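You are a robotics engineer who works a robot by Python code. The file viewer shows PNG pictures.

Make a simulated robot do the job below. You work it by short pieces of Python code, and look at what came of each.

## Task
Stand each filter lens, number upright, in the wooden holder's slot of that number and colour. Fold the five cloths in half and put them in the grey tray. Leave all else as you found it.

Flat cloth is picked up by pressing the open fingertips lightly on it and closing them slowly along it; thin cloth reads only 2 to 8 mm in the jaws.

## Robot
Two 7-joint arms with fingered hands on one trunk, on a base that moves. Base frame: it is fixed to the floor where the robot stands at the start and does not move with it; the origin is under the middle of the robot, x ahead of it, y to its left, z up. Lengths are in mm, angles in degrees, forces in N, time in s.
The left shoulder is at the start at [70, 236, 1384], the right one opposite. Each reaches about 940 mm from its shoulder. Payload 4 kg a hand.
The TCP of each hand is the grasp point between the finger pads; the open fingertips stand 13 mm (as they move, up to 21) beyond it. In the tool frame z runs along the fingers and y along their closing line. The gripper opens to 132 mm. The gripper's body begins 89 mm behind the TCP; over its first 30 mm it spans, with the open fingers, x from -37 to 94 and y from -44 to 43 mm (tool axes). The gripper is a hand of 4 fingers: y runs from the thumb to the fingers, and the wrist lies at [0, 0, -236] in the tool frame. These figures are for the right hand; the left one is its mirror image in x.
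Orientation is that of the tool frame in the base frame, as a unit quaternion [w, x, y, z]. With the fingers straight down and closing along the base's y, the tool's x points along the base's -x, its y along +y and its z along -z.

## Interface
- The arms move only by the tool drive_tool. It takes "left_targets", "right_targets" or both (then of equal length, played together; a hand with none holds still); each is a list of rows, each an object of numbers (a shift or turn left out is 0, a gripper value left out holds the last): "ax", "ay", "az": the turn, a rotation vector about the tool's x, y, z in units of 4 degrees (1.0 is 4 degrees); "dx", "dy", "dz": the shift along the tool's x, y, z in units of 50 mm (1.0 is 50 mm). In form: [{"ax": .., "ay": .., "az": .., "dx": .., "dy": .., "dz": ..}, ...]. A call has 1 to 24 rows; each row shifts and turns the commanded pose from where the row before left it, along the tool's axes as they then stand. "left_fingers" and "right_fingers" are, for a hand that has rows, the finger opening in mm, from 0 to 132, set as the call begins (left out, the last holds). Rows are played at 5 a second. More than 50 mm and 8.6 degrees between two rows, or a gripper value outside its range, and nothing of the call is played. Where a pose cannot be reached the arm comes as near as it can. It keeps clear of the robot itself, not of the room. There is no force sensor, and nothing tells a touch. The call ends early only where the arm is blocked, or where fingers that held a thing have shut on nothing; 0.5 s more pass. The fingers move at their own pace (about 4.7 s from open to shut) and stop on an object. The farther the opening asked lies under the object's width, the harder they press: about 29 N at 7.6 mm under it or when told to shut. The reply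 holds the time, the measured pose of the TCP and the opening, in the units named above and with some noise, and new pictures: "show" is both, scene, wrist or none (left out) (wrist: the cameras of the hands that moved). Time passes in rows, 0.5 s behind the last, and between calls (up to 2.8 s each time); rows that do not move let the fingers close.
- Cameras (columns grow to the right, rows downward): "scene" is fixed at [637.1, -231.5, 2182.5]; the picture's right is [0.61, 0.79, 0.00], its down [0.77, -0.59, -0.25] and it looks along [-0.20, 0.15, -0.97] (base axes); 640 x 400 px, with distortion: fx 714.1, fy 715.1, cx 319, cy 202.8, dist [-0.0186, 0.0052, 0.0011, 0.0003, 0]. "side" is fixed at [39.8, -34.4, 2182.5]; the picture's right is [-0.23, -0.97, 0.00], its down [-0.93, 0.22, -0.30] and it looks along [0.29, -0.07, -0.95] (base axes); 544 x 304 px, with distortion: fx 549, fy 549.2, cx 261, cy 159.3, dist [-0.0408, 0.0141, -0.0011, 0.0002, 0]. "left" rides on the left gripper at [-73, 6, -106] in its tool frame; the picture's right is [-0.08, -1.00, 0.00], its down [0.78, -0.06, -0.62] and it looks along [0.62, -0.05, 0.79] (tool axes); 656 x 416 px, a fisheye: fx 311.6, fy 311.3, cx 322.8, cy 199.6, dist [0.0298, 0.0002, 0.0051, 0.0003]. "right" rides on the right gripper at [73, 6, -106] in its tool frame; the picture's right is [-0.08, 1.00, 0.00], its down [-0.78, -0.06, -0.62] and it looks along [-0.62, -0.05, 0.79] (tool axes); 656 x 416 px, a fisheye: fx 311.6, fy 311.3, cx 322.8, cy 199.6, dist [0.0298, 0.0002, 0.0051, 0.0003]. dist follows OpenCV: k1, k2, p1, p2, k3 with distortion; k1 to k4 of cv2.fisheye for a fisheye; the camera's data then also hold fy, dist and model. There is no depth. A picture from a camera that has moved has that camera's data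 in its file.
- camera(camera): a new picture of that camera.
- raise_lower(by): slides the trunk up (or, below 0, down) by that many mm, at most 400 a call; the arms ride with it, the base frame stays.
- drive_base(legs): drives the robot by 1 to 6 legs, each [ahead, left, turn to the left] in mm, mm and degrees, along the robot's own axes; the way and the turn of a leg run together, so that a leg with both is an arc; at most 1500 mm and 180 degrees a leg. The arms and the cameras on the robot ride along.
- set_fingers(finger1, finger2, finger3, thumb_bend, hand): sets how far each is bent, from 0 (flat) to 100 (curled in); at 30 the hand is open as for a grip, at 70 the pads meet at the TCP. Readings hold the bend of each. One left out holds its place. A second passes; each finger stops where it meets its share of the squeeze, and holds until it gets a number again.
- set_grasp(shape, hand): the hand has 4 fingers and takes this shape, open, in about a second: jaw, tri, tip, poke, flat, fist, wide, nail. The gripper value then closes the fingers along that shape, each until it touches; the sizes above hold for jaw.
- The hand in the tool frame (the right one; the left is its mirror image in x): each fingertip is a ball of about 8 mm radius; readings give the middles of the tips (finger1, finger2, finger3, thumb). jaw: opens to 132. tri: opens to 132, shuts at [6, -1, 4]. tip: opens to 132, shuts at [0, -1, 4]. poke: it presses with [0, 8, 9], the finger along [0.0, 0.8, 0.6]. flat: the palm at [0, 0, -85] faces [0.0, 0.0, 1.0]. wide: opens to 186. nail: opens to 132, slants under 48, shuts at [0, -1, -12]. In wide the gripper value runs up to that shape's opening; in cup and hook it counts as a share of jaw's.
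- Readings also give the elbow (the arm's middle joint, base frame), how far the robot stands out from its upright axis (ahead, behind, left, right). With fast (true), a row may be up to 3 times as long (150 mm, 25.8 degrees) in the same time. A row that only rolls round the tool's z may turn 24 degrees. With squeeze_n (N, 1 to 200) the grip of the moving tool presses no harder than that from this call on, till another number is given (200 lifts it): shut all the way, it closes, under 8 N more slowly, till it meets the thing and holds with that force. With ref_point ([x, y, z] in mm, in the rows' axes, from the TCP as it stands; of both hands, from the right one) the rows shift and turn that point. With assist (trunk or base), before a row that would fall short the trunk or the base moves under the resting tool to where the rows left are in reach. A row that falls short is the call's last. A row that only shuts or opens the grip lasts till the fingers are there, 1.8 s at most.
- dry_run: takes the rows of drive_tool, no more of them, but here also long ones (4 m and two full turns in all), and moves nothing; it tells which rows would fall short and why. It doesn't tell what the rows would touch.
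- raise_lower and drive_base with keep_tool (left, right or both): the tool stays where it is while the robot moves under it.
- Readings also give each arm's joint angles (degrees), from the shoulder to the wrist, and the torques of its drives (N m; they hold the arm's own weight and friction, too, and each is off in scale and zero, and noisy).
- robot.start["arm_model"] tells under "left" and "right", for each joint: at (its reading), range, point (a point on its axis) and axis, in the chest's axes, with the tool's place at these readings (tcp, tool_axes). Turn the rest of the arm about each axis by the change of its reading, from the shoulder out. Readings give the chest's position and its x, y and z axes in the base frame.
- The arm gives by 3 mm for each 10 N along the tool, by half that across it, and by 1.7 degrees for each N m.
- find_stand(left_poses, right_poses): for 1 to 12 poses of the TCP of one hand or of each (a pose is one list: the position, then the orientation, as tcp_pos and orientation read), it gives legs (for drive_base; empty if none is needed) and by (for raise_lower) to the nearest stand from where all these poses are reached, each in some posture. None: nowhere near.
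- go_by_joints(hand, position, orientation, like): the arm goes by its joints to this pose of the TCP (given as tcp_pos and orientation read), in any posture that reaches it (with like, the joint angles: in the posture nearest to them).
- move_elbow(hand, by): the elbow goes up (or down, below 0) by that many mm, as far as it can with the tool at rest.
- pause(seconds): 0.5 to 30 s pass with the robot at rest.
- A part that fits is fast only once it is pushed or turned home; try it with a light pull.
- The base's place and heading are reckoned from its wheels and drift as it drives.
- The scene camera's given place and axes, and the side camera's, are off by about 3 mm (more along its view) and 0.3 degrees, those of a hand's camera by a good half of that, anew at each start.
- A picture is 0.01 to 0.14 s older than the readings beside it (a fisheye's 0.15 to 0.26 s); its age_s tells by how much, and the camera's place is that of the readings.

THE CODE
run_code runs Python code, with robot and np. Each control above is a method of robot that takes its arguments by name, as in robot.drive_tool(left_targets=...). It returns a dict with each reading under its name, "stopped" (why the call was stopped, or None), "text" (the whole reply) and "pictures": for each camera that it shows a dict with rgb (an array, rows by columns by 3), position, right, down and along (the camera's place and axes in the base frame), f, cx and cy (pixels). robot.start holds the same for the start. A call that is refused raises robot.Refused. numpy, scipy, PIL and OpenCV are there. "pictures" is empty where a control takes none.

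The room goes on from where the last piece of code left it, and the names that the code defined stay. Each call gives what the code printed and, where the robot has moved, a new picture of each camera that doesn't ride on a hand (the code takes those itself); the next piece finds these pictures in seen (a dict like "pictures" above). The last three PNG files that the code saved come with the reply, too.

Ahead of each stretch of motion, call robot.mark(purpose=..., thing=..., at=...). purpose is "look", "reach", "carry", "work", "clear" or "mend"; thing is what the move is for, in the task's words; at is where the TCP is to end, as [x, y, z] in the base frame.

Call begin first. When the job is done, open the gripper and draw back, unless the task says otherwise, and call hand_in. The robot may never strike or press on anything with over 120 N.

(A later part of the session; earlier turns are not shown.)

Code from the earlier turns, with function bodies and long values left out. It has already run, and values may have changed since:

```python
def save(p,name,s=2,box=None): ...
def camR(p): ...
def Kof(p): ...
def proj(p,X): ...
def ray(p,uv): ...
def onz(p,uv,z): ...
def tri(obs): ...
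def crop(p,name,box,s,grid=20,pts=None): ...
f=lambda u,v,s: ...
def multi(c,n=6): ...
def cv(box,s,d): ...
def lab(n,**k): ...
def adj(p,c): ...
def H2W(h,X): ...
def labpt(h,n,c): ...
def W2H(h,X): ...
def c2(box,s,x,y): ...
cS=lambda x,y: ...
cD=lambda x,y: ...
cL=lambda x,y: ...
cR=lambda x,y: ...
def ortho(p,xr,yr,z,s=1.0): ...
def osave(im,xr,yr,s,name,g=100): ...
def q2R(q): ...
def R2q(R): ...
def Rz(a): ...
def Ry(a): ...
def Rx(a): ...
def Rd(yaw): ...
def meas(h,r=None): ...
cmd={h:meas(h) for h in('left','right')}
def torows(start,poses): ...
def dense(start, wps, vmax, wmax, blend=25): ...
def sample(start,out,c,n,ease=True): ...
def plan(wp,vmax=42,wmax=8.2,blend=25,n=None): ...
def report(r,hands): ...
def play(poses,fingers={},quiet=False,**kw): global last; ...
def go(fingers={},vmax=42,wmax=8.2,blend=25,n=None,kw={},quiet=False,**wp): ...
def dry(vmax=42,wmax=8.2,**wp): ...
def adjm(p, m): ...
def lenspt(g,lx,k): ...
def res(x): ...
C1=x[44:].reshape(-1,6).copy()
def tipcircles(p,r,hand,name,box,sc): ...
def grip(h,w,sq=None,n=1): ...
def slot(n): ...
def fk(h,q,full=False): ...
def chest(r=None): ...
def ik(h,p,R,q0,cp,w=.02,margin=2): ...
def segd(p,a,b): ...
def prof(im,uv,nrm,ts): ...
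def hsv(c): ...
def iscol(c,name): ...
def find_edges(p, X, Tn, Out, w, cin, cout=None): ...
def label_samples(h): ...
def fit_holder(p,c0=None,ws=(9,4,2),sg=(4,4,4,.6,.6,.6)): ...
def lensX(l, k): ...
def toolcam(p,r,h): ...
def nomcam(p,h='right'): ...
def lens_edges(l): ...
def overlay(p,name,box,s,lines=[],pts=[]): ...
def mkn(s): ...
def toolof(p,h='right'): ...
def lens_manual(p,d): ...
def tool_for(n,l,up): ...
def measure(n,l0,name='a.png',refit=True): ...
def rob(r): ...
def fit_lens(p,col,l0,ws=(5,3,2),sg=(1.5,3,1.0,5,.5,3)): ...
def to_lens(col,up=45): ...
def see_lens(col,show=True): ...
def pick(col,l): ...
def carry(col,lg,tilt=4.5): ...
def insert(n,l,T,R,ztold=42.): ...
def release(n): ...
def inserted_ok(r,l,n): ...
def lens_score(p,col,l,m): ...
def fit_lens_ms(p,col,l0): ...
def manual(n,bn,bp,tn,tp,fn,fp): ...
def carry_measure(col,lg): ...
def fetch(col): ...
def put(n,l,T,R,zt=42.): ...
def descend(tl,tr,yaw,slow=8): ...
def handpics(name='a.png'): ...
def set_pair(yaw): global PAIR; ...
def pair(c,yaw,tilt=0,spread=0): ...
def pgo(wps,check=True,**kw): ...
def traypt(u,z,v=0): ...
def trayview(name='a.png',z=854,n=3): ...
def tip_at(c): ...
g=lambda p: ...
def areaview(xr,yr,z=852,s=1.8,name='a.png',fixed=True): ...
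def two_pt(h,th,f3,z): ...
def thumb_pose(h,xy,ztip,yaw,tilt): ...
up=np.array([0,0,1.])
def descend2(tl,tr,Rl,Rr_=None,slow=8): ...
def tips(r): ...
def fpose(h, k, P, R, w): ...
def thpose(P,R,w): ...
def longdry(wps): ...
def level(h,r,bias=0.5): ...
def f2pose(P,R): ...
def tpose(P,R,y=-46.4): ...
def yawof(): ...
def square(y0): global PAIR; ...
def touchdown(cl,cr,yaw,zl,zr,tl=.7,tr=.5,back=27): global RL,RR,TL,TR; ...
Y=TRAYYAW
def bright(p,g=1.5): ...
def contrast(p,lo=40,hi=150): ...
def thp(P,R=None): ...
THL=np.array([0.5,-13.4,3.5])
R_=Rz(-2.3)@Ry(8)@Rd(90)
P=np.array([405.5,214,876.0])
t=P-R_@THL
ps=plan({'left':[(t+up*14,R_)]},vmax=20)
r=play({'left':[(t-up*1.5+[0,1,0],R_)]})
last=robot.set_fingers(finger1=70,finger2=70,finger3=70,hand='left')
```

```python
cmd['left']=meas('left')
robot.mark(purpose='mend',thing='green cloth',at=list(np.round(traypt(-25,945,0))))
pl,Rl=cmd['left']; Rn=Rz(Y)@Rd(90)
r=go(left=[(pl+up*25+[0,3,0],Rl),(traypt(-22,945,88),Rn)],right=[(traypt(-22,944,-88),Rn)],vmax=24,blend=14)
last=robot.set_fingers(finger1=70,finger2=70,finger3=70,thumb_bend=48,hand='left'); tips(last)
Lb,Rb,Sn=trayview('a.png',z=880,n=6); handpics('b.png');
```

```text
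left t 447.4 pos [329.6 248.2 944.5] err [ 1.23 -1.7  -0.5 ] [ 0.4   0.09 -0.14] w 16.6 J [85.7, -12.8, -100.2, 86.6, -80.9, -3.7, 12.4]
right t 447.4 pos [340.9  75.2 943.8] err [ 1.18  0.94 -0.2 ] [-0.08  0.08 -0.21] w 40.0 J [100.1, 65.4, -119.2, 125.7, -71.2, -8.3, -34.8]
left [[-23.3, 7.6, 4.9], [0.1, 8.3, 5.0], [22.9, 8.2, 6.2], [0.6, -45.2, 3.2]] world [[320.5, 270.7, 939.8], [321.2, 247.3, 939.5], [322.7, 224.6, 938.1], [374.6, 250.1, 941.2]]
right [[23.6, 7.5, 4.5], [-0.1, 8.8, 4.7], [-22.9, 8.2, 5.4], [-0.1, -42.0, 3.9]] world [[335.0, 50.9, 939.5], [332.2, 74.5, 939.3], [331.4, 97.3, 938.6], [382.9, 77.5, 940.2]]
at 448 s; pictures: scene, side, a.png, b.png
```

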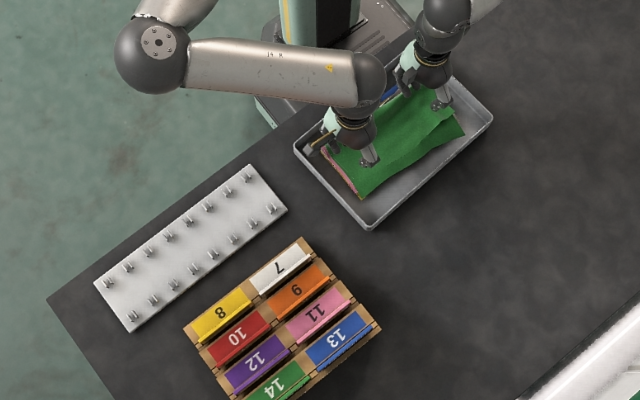

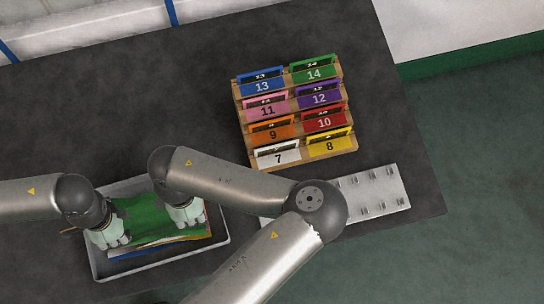

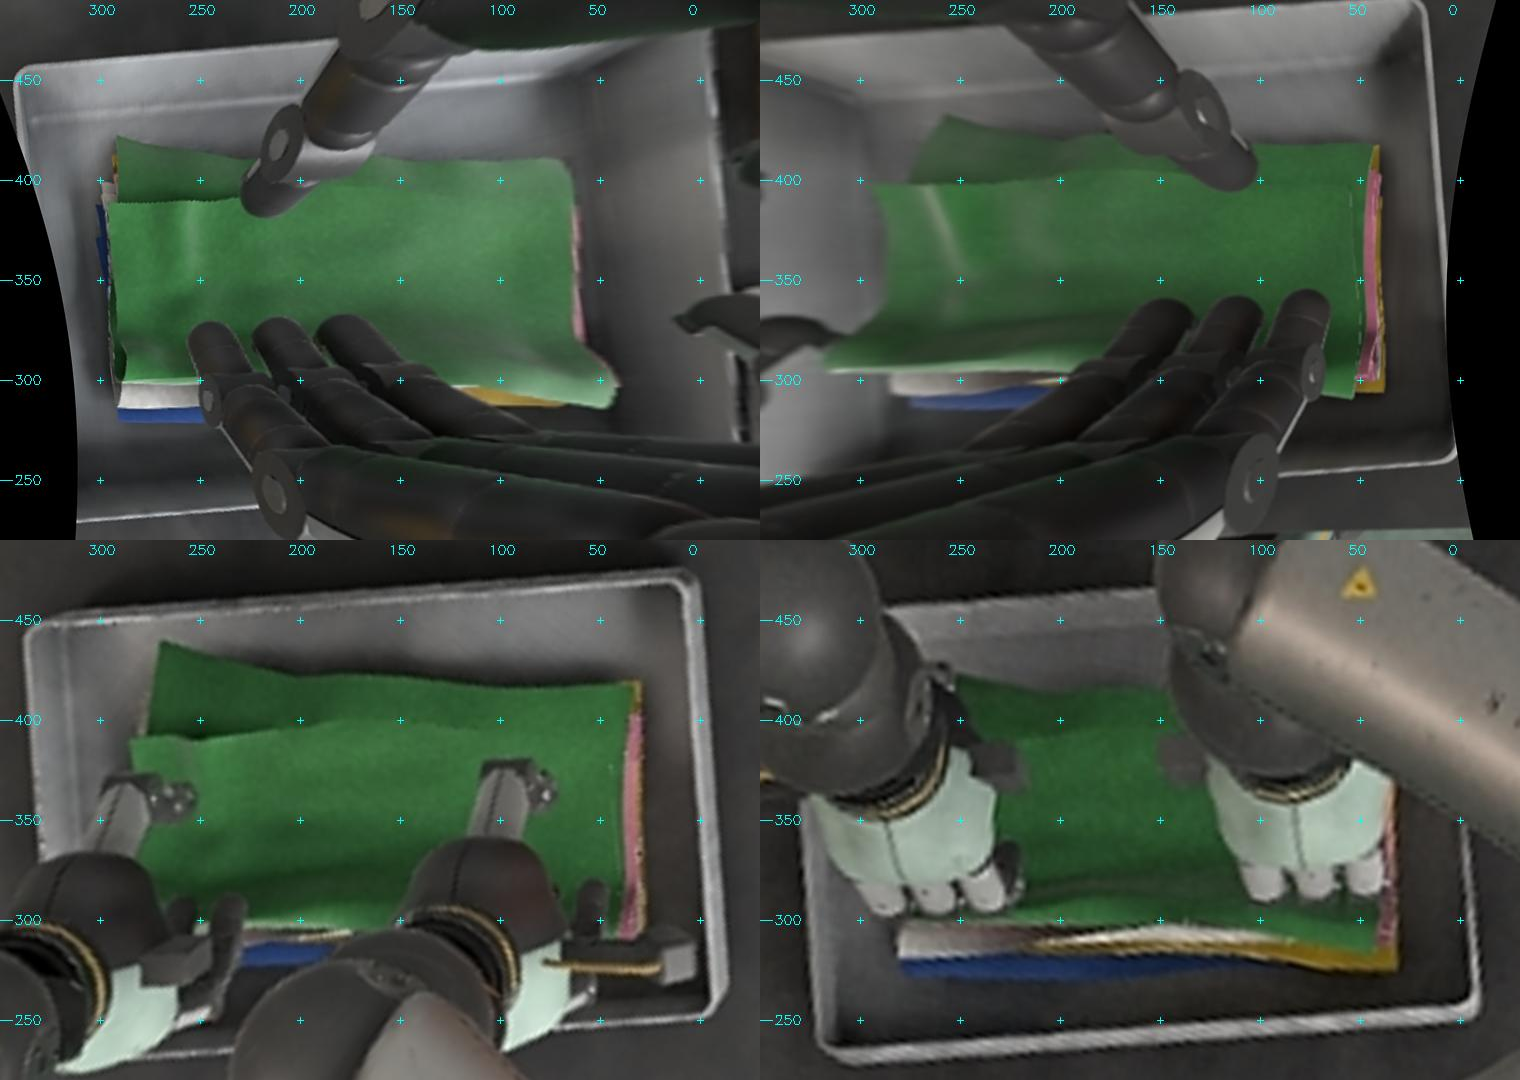

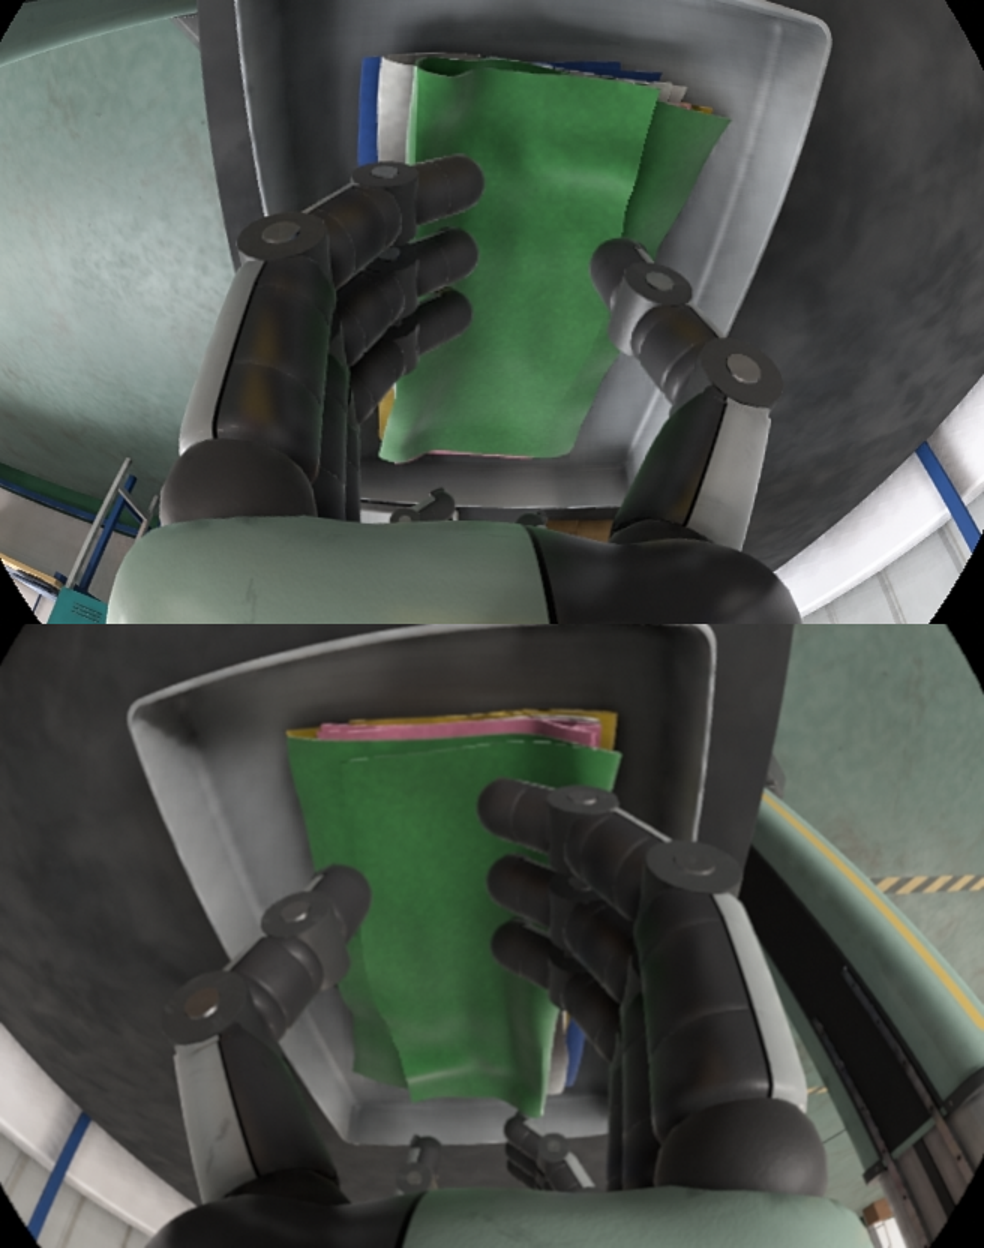

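```python
Lb=multi('left',10);Rb=multi('right',10); LH,RH=Lb,Rb
crop(contrast(Lb,20,160),'a.png',(370,30,500,190),7)
crop(contrast(Rb,30,140),'b.png',(215,250,395,350),8)
Sn=adj(multi('scene',8),C1[0]); crop(contrast(Sn,10,140),'c.png',(410,90,480,160),12,grid=10)
pl,Rl=meas('left')
for nm,uv in (('tip',(410,178)),('j1',(441,188)),('j2',(495,247))):
    o=Rl.T@(Lb['position']-pl); d_=Rl.T@ray(Lb,uv); 
    for xx in (0,-10,-13): print(nm,xx,o+d_*(xx-o[0])/d_[0])
```

```text
tip 0 [  0.   -39.32   6.22]
tip -10 [-10.   -33.17  -9.3 ]
tip -13 [-13.   -31.33 -13.96]
j1 0 [  0.   -52.63   0.19]
j1 -10 [-10.   -44.66 -14.51]
j1 -13 [-13.   -42.26 -18.91]
j2 0 [  0.   -64.36 -35.58]
j2 -10 [-10.   -54.77 -45.35]
j2 -13 [-13.   -51.9  -48.29]
at 448 s; pictures: a.png, b.png, c.png
```

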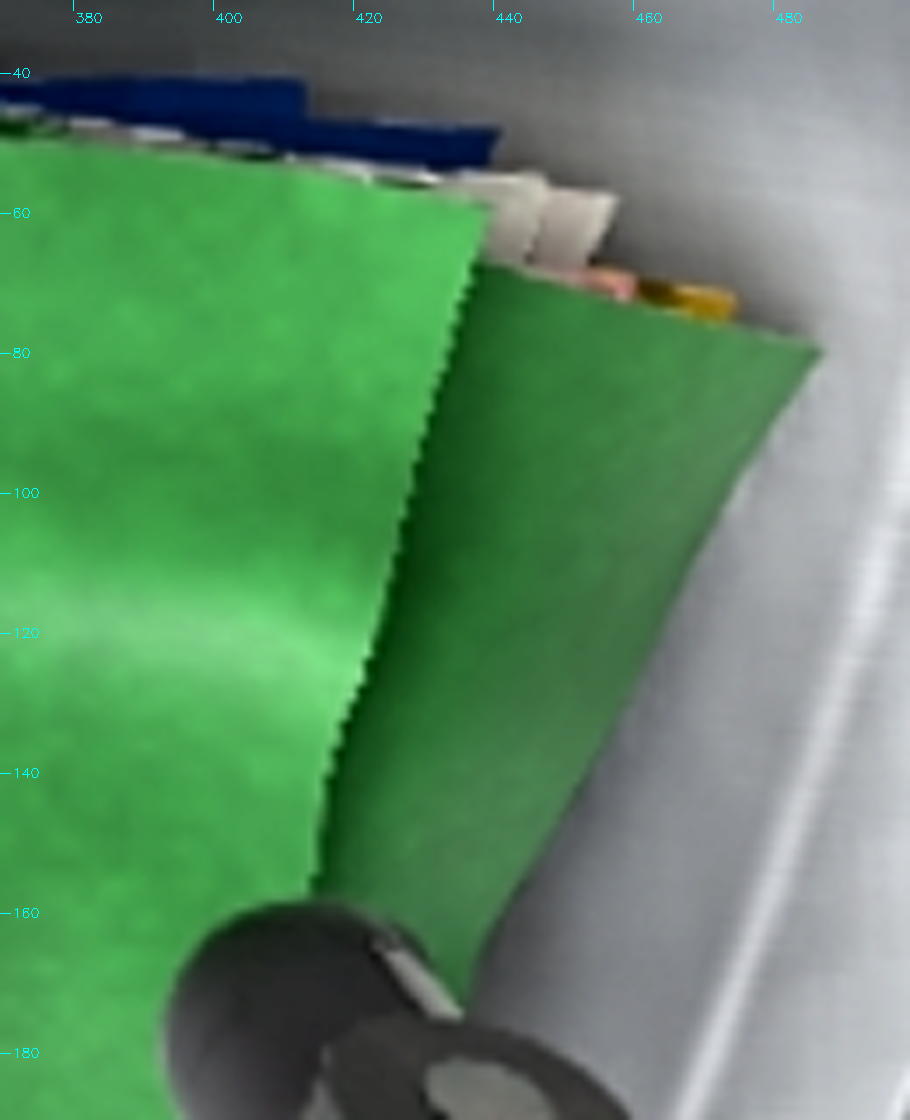

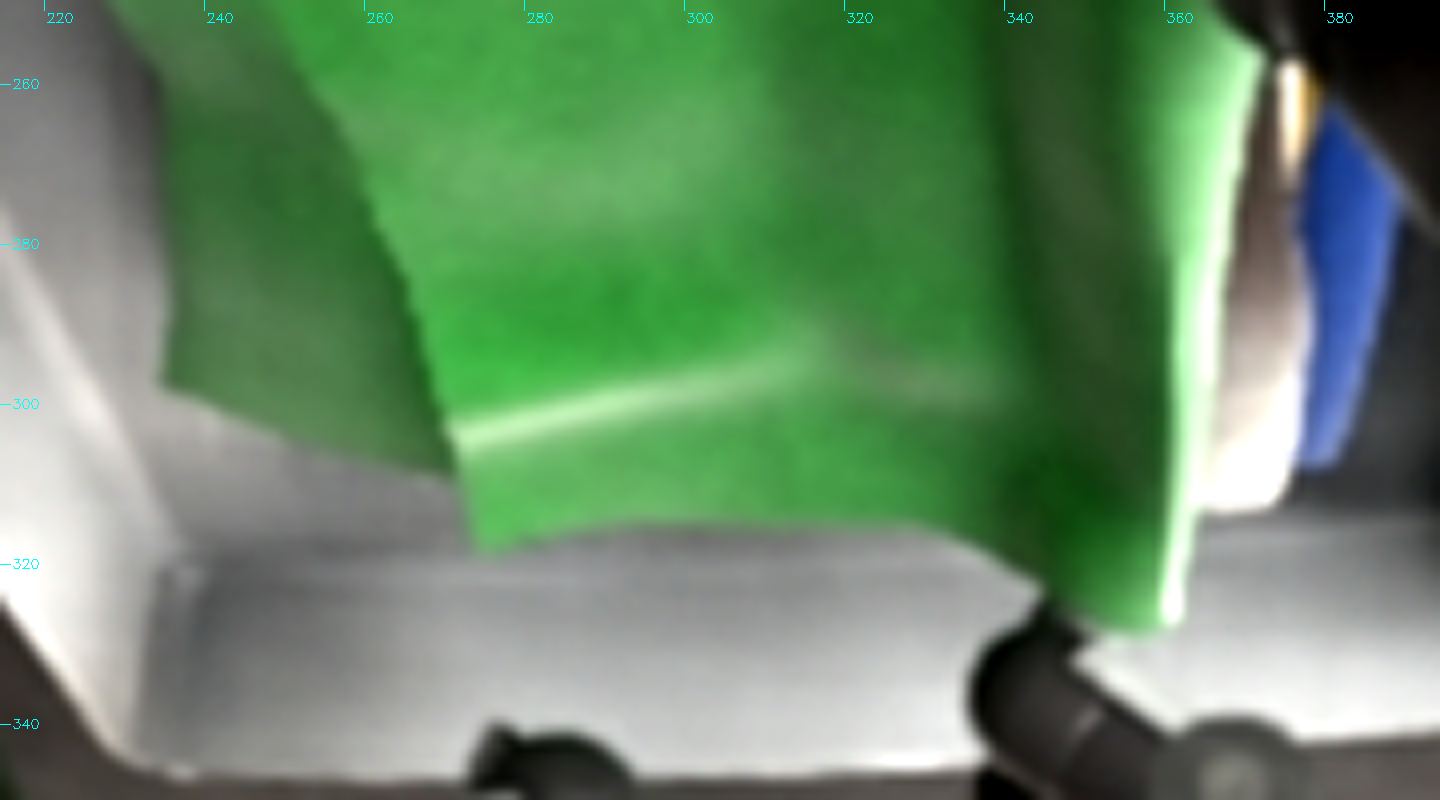

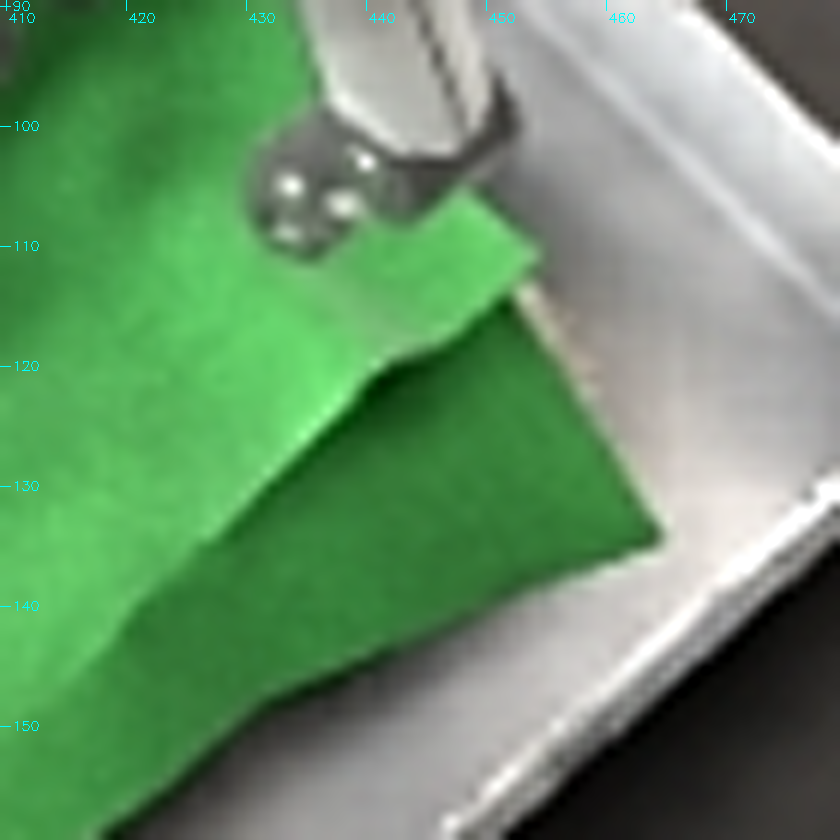

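```python
pl,Rl=meas('left'); T=pl+np.array(last['left_fingertips'])@Rl.T
print('left tips in right cam',proj(Rb,T)); print('in left cam',proj(Lb,T))
crop(contrast(Rb,20,140),'b.png',(255,320,375,380),10,grid=10,pts=proj(Rb,T))
for nm,a,b,s_ in (('top corner',(439.5,58.5),(274.5,318.5),(454.3,110.7)),('bot corner',(487,79.5),(234.5,297.5),(464.7,134.5)),('arch',(421.5,124),(271.5,304.5),(441,120))):
    print(nm,tri([(Lb,a),(Rb,b)]), 'scene z',[ (z,np.round(onz(Sn,s_,z)[:2],1),np.round(onz(Lb,a,z)[:2],1)) for z in (860,875,885)])
# bottom layer's side edge
for a in ((439,67),(450,69.5),(462,73),(475,76.5)):
    best=None
    for s in np.linspace(0,1.2,61):
        b=np.array([234.5,297.5])*(1-s)+np.array([270.5,310])*s+np.array([0,1.2])*np.sin(np.pi*min(s,1))
        X,res=tri([(Lb,a),(Rb,b)]); e_=abs(res[0][0]-4.5)
        if best is None or e_<best[0]: best=(e_,X,b)
    print(a,best)
```

```text
left tips in right cam [[351.62 361.67]
 [352.31 350.85]
 [351.97 337.38]
 [287.88 354.23]]
in left cam [[307.28 122.06]
 [302.87 172.12]
 [301.35 211.05]
 [423.57 183.94]]
top corner (array([394.18, 295.97, 877.95]), [array([7.1, 2. ]), array([ 3.7, -1.2])]) scene z [(860, array([386.2, 293.3]), array([396.8, 293.7])), (875, array([389. , 287.3]), array([390.8, 295.7])), (885, array([390.9, 283.3]), array([386.8, 297. ]))]
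bot corner (array([440.93, 287.84, 857.11]), [array([5.7, 2.1]), array([ 3.3, -1.5])]) scene z [(860, array([436.5, 277.4]), array([434.3, 288.5])), (875, array([438.8, 271.6]), array([425.4, 291. ])), (885, array([440.3, 267.7]), array([419.4, 292.6]))]
arch (array([391.42, 256.33, 885.53]), [array([6.1, 1.8]), array([ 3.7, -1.2])]) scene z [(860, array([385.2, 259.9]), array([397.7, 247.1])), (875, array([388. , 254.3]), array([391.6, 252.8])), (885, array([389.9, 250.6]), array([387.6, 256.5]))]
(439, 67) (np.float64(0.09999999999999964), array([395.79, 290.2 , 872.81]), array([274.1 , 311.25]))
(450, 69.5) (np.float64(0.09999999999999964), array([404.53, 289.92, 870.16]), array([266.18, 308.94]))
(462, 73) (np.float64(0.0), array([414.29, 289.3 , 867.76]), array([257.54, 306.59]))
(475, 76.5) (np.float64(0.20000000000000018), array([426.08, 288.72, 863.94]), array([247.46, 303.09]))
at 448 s; pictures: b.png
```

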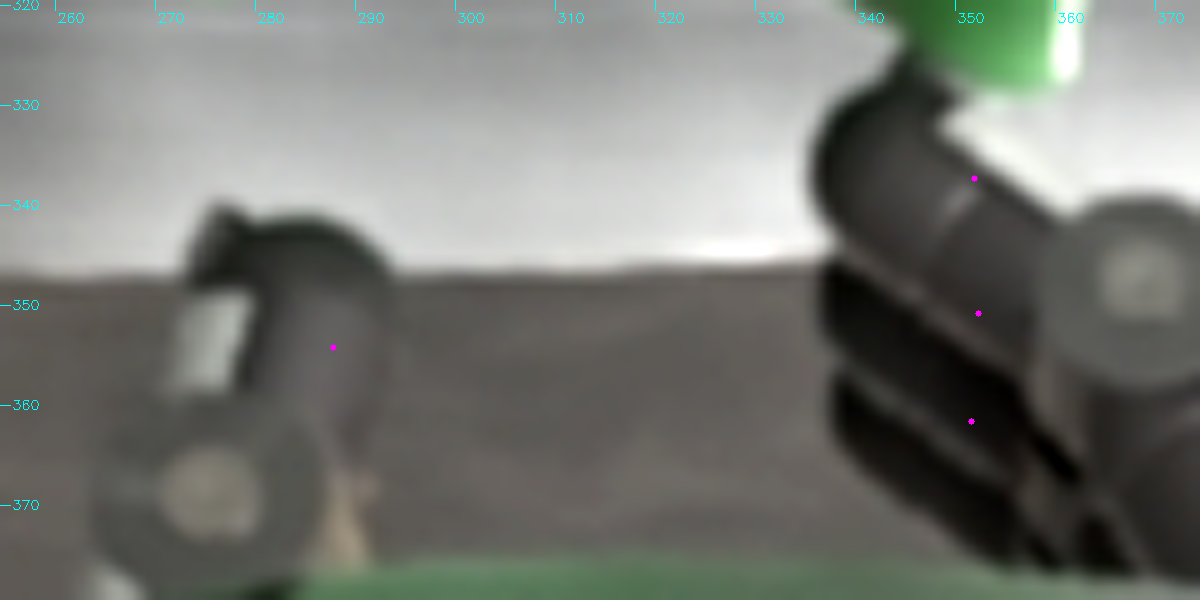

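```python
X,res=tri([(Lb,(410,178)),(Rb,(284.5,350.5))]); print(X,res,T[3])
X2,res=tri([(Lb,(307,122)),(Rb,(346,363))]); print(X2,res,T[0])
crop(contrast(Lb,10,160),'a.png',(270,90,540,290),4,pts=proj(Lb,T))
for tilt in (20,):
    R_=Rz(Y)@Ry(tilt)@Rd(90)
    P=np.array([408,257,880.]); t=P-R_@THL
    d=robot.dry_run(left_targets=torows(cmd['left'],plan({'left':[(t+up*15,R_),(t,R_)]})['left'])); print(d['text'][:300])
```

```text
[373.78 248.72 936.84] [array([8.5, 2.7]), array([ 4.6, -1.6])] [374.64 250.13 941.24]
[322.9  271.24 940.7 ] [array([6.7, 0.5]), array([ 2.9, -0.1])] [320.46 270.72 939.77]
every row is in reach
left fingertips at the last pose, as now bent (base frame): [[387.0, 277.0, 886.0], [389.0, 255.0, 886.0], [390.0, 232.0, 885.0], [439.0, 258.0, 869.0]]
at 448 s; pictures: scene, side, a.png
```

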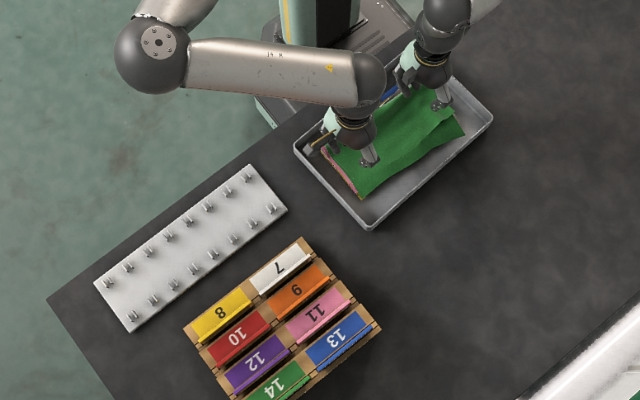

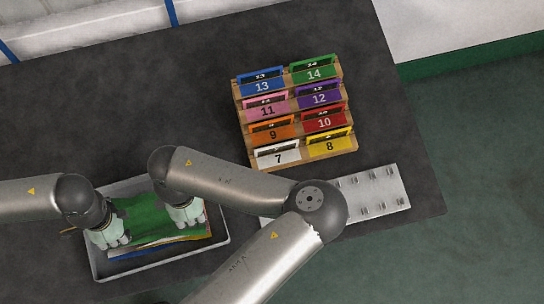

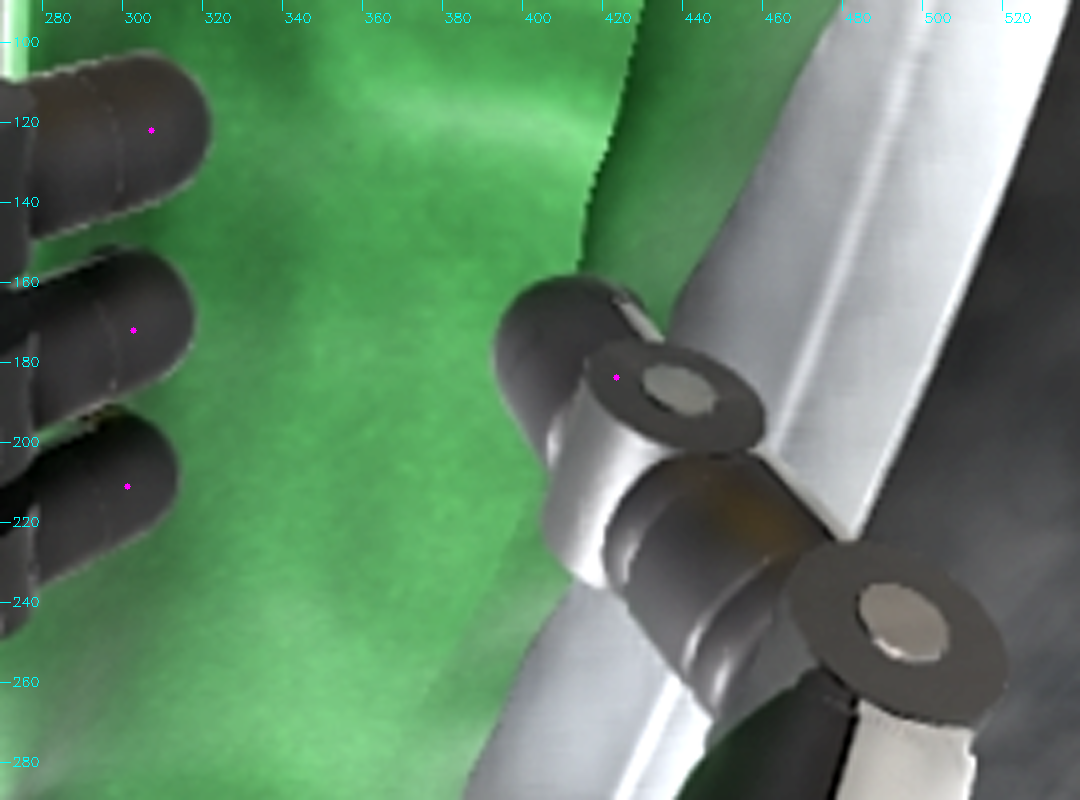

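```python
robot.mark(purpose='mend',thing='green cloth',at=[388,257,889])
last=robot.set_fingers(finger1=53,finger2=53,finger3=53,thumb_bend=68,hand='left')
R_=Rz(Y)@Ry(20)@Rd(90)
def th2(P): return np.array(P,float)-R_@THL,R_
off=np.array([-1.2,1.7,0.3])   # standing offset between commanded and measured pose
ps=plan({'left':[th2(np.array([409,257,900.])+off)]},vmax=22)
ps['left']+=[th2(np.array(p)+off) for p in((409,257,890),(408,257,882),(405.5,257,879.5),(401,257,880))]
d=robot.dry_run(left_targets=torows(cmd['left'],ps['left'])); print(d['text'][:200])
if 'every row is in reach' in d['text']:
    r=play(ps); tips(r)
Lb=multi('left',6);Rb=multi('right',6)
crop(contrast(Lb,10,160),'a.png',(230,60,470,290),4)
crop(contrast(Rb,20,140),'b.png',(215,250,395,370),7)
```

```text
every row is in reach
left fingertips at the last pose, as now bent (base frame): [[353.0, 278.0, 895.0], [355.0, 255.0, 895.0], [357.0, 232.0, 894.0], [401.0, 258.0, 879.0]]
left t 452.6 pos [390.2 257.9 887.4] err [ 1.8  -0.56 -0.77] [ 0.62 -0.1  -0.19] w 38.9 J [84.7, -21.6, -119.9, 49.0, -70.6, 33.1, -14.4]
left [[-22.7, 36.3, 5.2], [-0.2, 35.9, 4.7], [23.0, 34.9, 6.0], [0.1, -13.0, 5.1]] world [[353.0, 278.3, 895.1], [354.9, 255.8, 895.2], [356.8, 232.7, 893.4], [400.7, 258.5, 878.2]]
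right [[23.6, 7.5, 4.5], [-0.1, 8.8, 4.7], [-22.9, 8.2, 5.4], [-0.1, -42.0, 3.9]] world [[334.8, 51.4, 939.4], [332.0, 75.0, 939.2], [331.2, 97.8, 938.5], [382.7, 78.0, 940.1]]
at 453 s; pictures: scene, side, a.png, b.png
```

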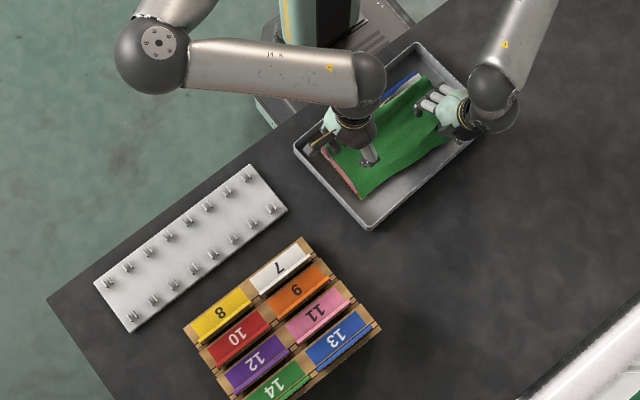

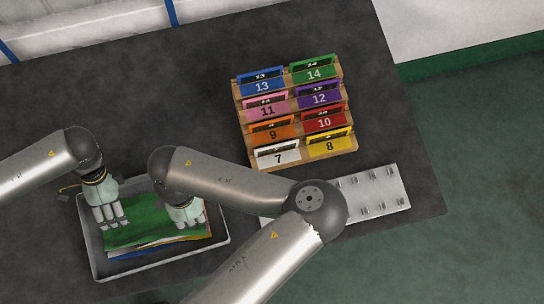

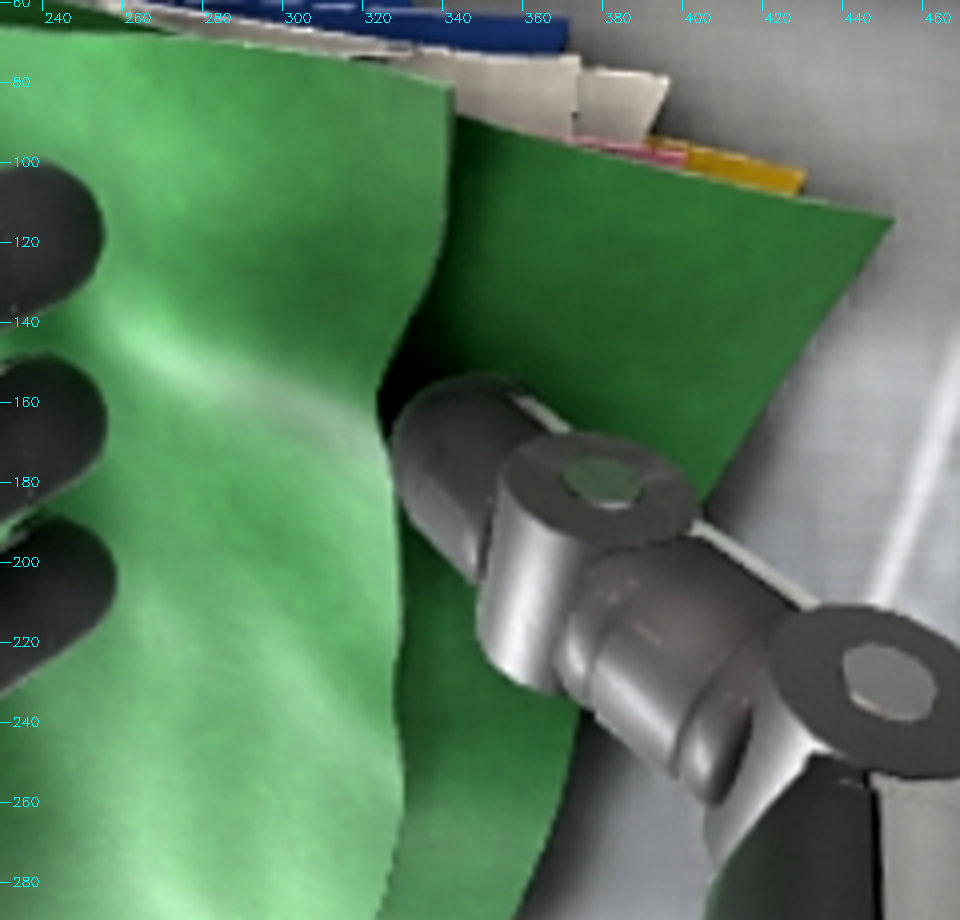

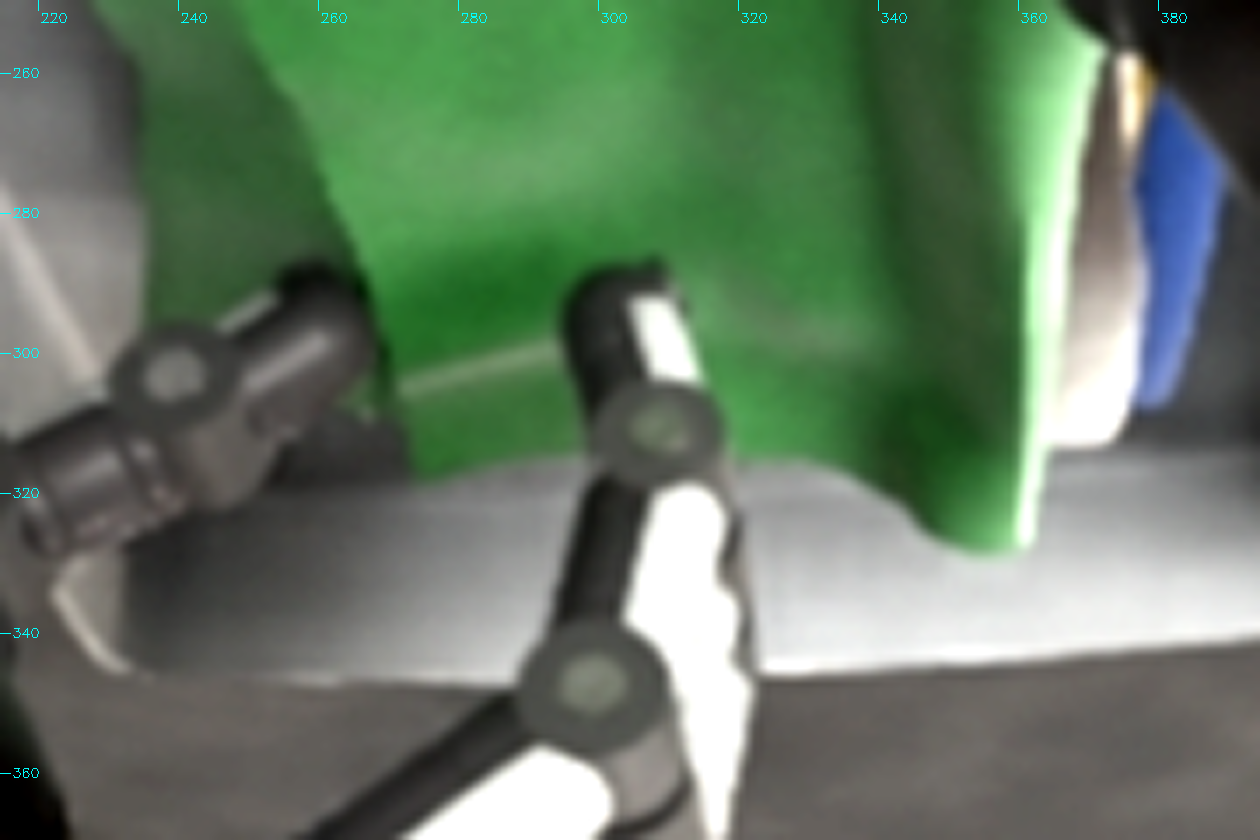

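```python
robot.mark(purpose='work',thing='green cloth',at=[374,257,890])
r=play({'left':[th2(np.array(p)+off) for p in((397,256.8,880.5),(391,256.5,881.5),(386,256.2,882.3),(384,256,882.5))]}); tips(r)
Lb=multi('left',6);Rb=multi('right',6)
crop(contrast(Lb,10,160),'a.png',(230,60,470,290),4)
crop(contrast(Rb,20,140),'b.png',(215,250,395,370),7)
```

```text
left t 453.7 pos [372.5 256.3 890.5] err [ 1.1  -1.16 -0.17] [ 0.59 -0.1  -0.35] w 38.9 J [84.9, -19.2, -116.5, 55.4, -70.7, 29.0, -11.0]
left [[-22.7, 36.3, 5.2], [-0.2, 35.9, 4.7], [23.0, 34.9, 6.0], [0.1, -13.0, 5.1]] world [[335.3, 276.8, 898.2], [337.2, 254.4, 898.3], [339.0, 231.2, 896.5], [383.0, 256.9, 881.3]]
right [[23.6, 7.5, 4.5], [-0.1, 8.8, 4.7], [-22.9, 8.2, 5.4], [-0.1, -42.0, 3.9]] world [[334.9, 51.4, 939.4], [332.1, 75.0, 939.2], [331.3, 97.8, 938.5], [382.8, 78.0, 940.1]]
at 454 s; pictures: scene, side, a.png, b.png
```

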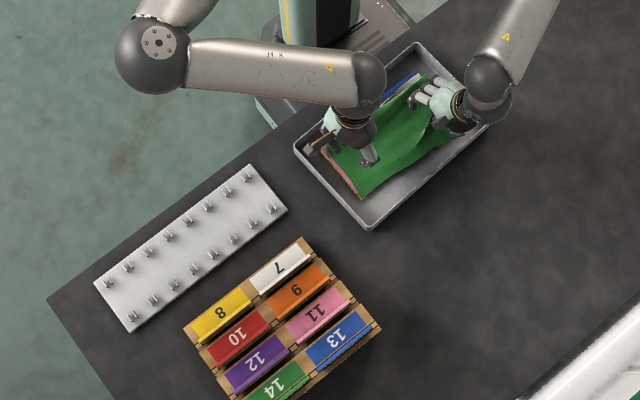

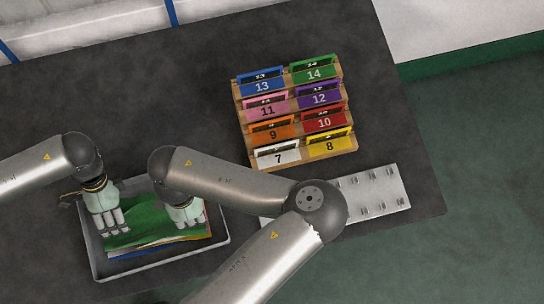

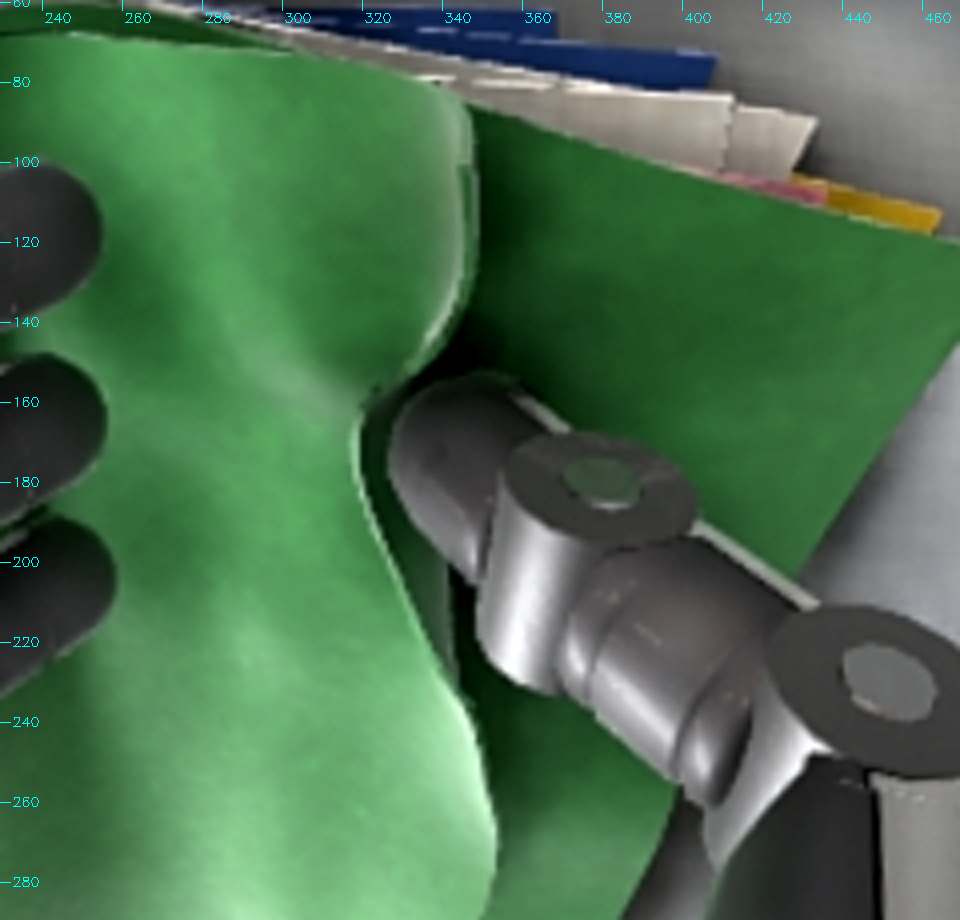

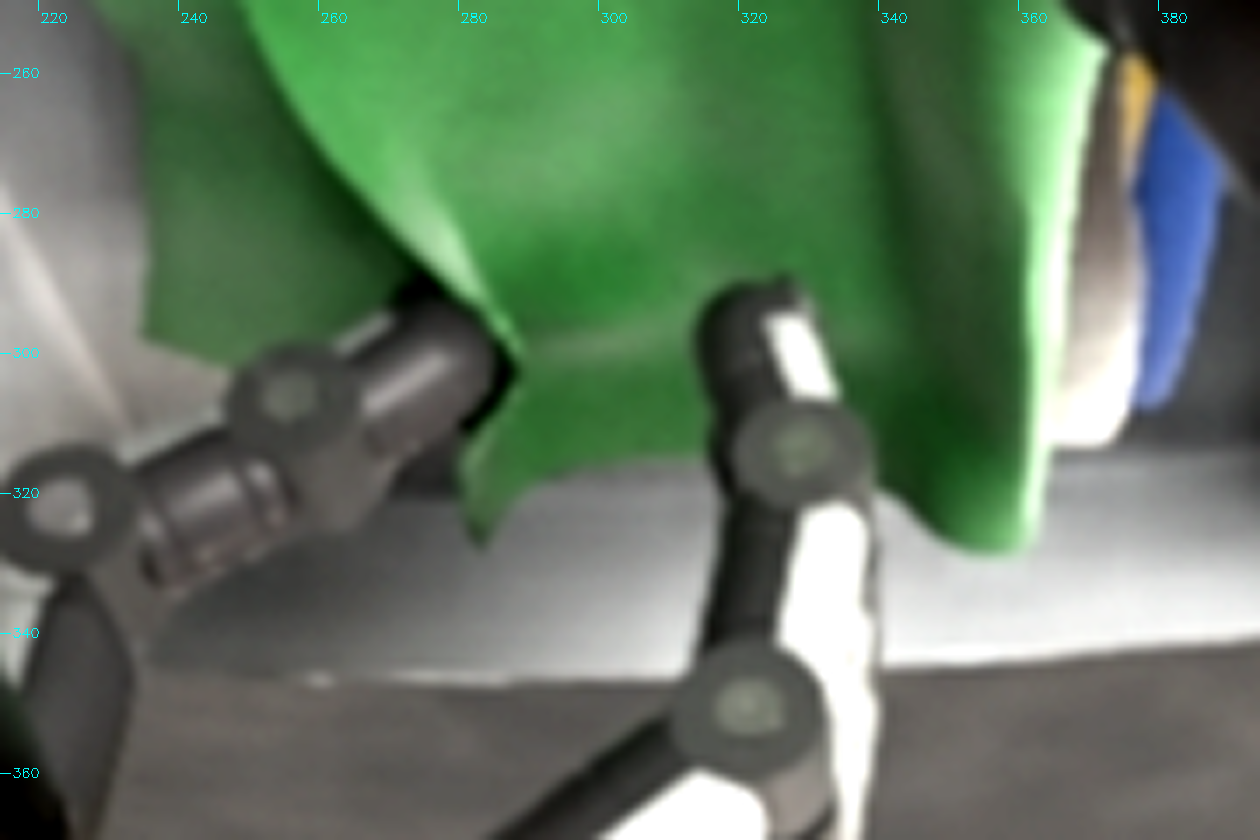

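```python
print('ball',tri([(Lb,(347.5,174)),(Rb,(276.5,301))]))
print('crest',tri([(Lb,(318,170)),(Rb,(289,301))]))
print('crest R',tri([(Lb,(335,222)),(Rb,(277,287))]))
print('crest L',tri([(Lb,(340,135)),(Rb,(281,315))]))
print('corner',tri([(Lb,(345,86)),(Rb,(283.5,328))]))
Sn=adj(multi('scene',8),C1[0]); crop(contrast(Sn,10,140),'c.png',(400,80,480,160),11,grid=10)
Sd=multi('side',8); crop(contrast(Sd,10,160),'b.png',(85,180,165,260),11,grid=10)
crop(contrast(Lb,10,110),'a.png',(290,110,380,250),8,grid=10)
```

```text
ball (array([385.63, 257.21, 883.19]), [array([9.7, 4.9]), array([4.7, 0.8])])
crest (array([373.14, 255.68, 884.5 ]), [array([10.1,  4.6]), array([4.9, 1.2])])
crest R (array([383.37, 230.83, 884.98]), [array([5.3, 2.8]), array([3.1, 0.4])])
crest L (array([381.8 , 276.31, 888.27]), [array([14.2,  6.8]), array([5.8, 1.3])])
corner (array([381.37, 296.93, 892.33]), [array([16.2,  7.4]), array([5.5, 1.5])])
at 454 s; pictures: c.png, b.png, a.png
```

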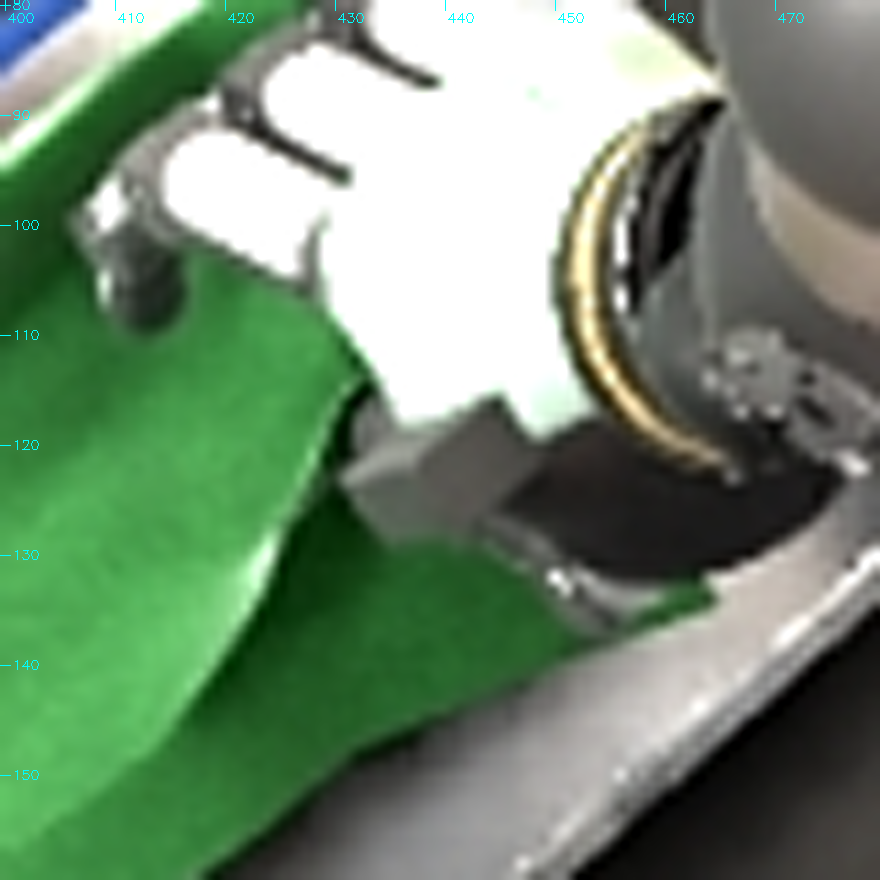

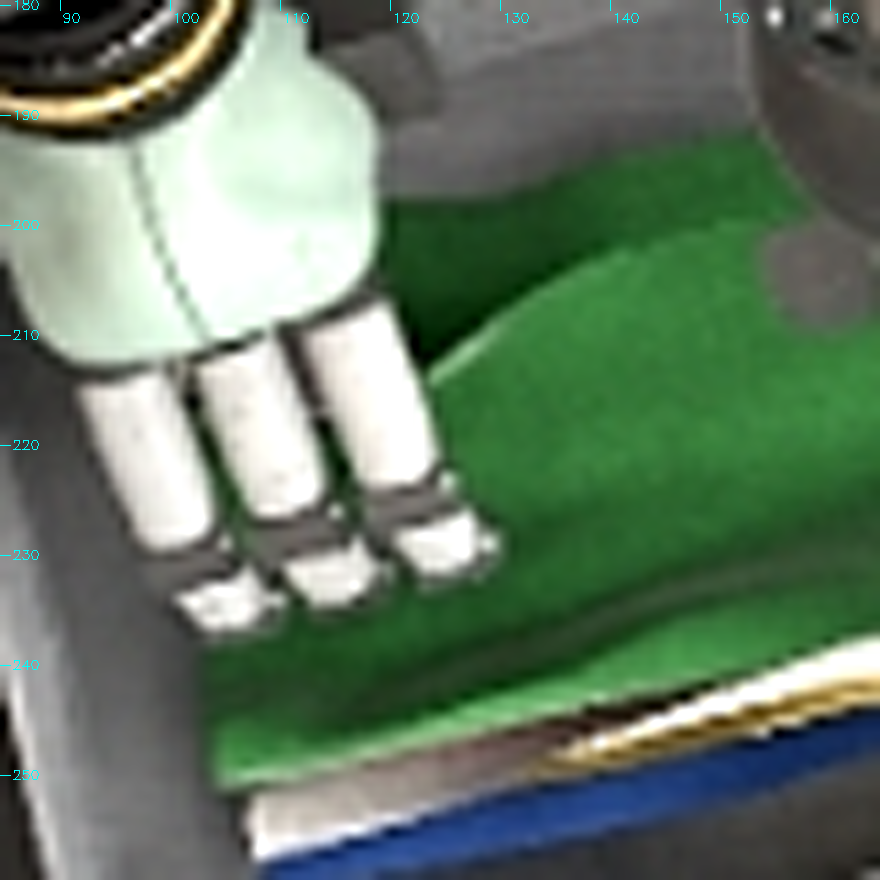

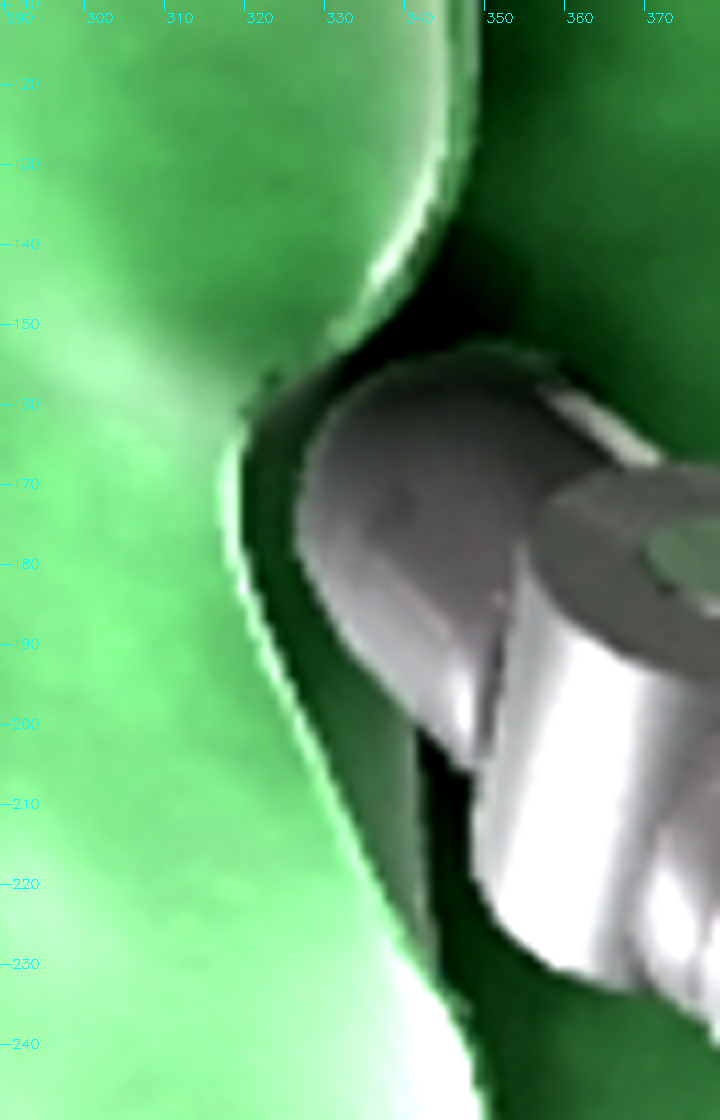

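```python
robot.mark(purpose='mend',thing='green cloth',at=[390,257,885])
r=play({'left':[th2(np.array(p)+off) for p in((388,256.3,883),(396,256.7,882.5),(402,257,881.5),(402.5,257,878),(401,257,876.5))]}); tips(r)
Lb=multi('left',6);Rb=multi('right',6)
crop(contrast(Lb,10,160),'a.png',(230,60,470,290),4)
crop(contrast(Rb,20,140),'b.png',(215,250,395,370),7)
```

```text
left t 455.0 pos [389.5 257.5 884.2] err [ 1.1  -0.96 -0.47] [ 0.59  0.06 -0.35] w 38.9 J [84.2, -21.9, -120.1, 48.4, -70.5, 33.0, -14.7]
left [[-22.7, 36.3, 5.2], [-0.2, 35.9, 4.7], [23.0, 34.9, 6.0], [0.1, -13.0, 5.1]] world [[352.4, 278.0, 892.0], [354.2, 255.6, 892.1], [356.1, 232.4, 890.3], [399.9, 258.1, 875.0]]
right [[23.6, 7.5, 4.5], [-0.1, 8.8, 4.7], [-22.9, 8.2, 5.4], [-0.1, -42.0, 3.9]] world [[334.8, 51.4, 939.4], [332.0, 75.0, 939.2], [331.2, 97.8, 938.5], [382.7, 78.0, 940.1]]
at 455 s; pictures: scene, side, a.png, b.png
```

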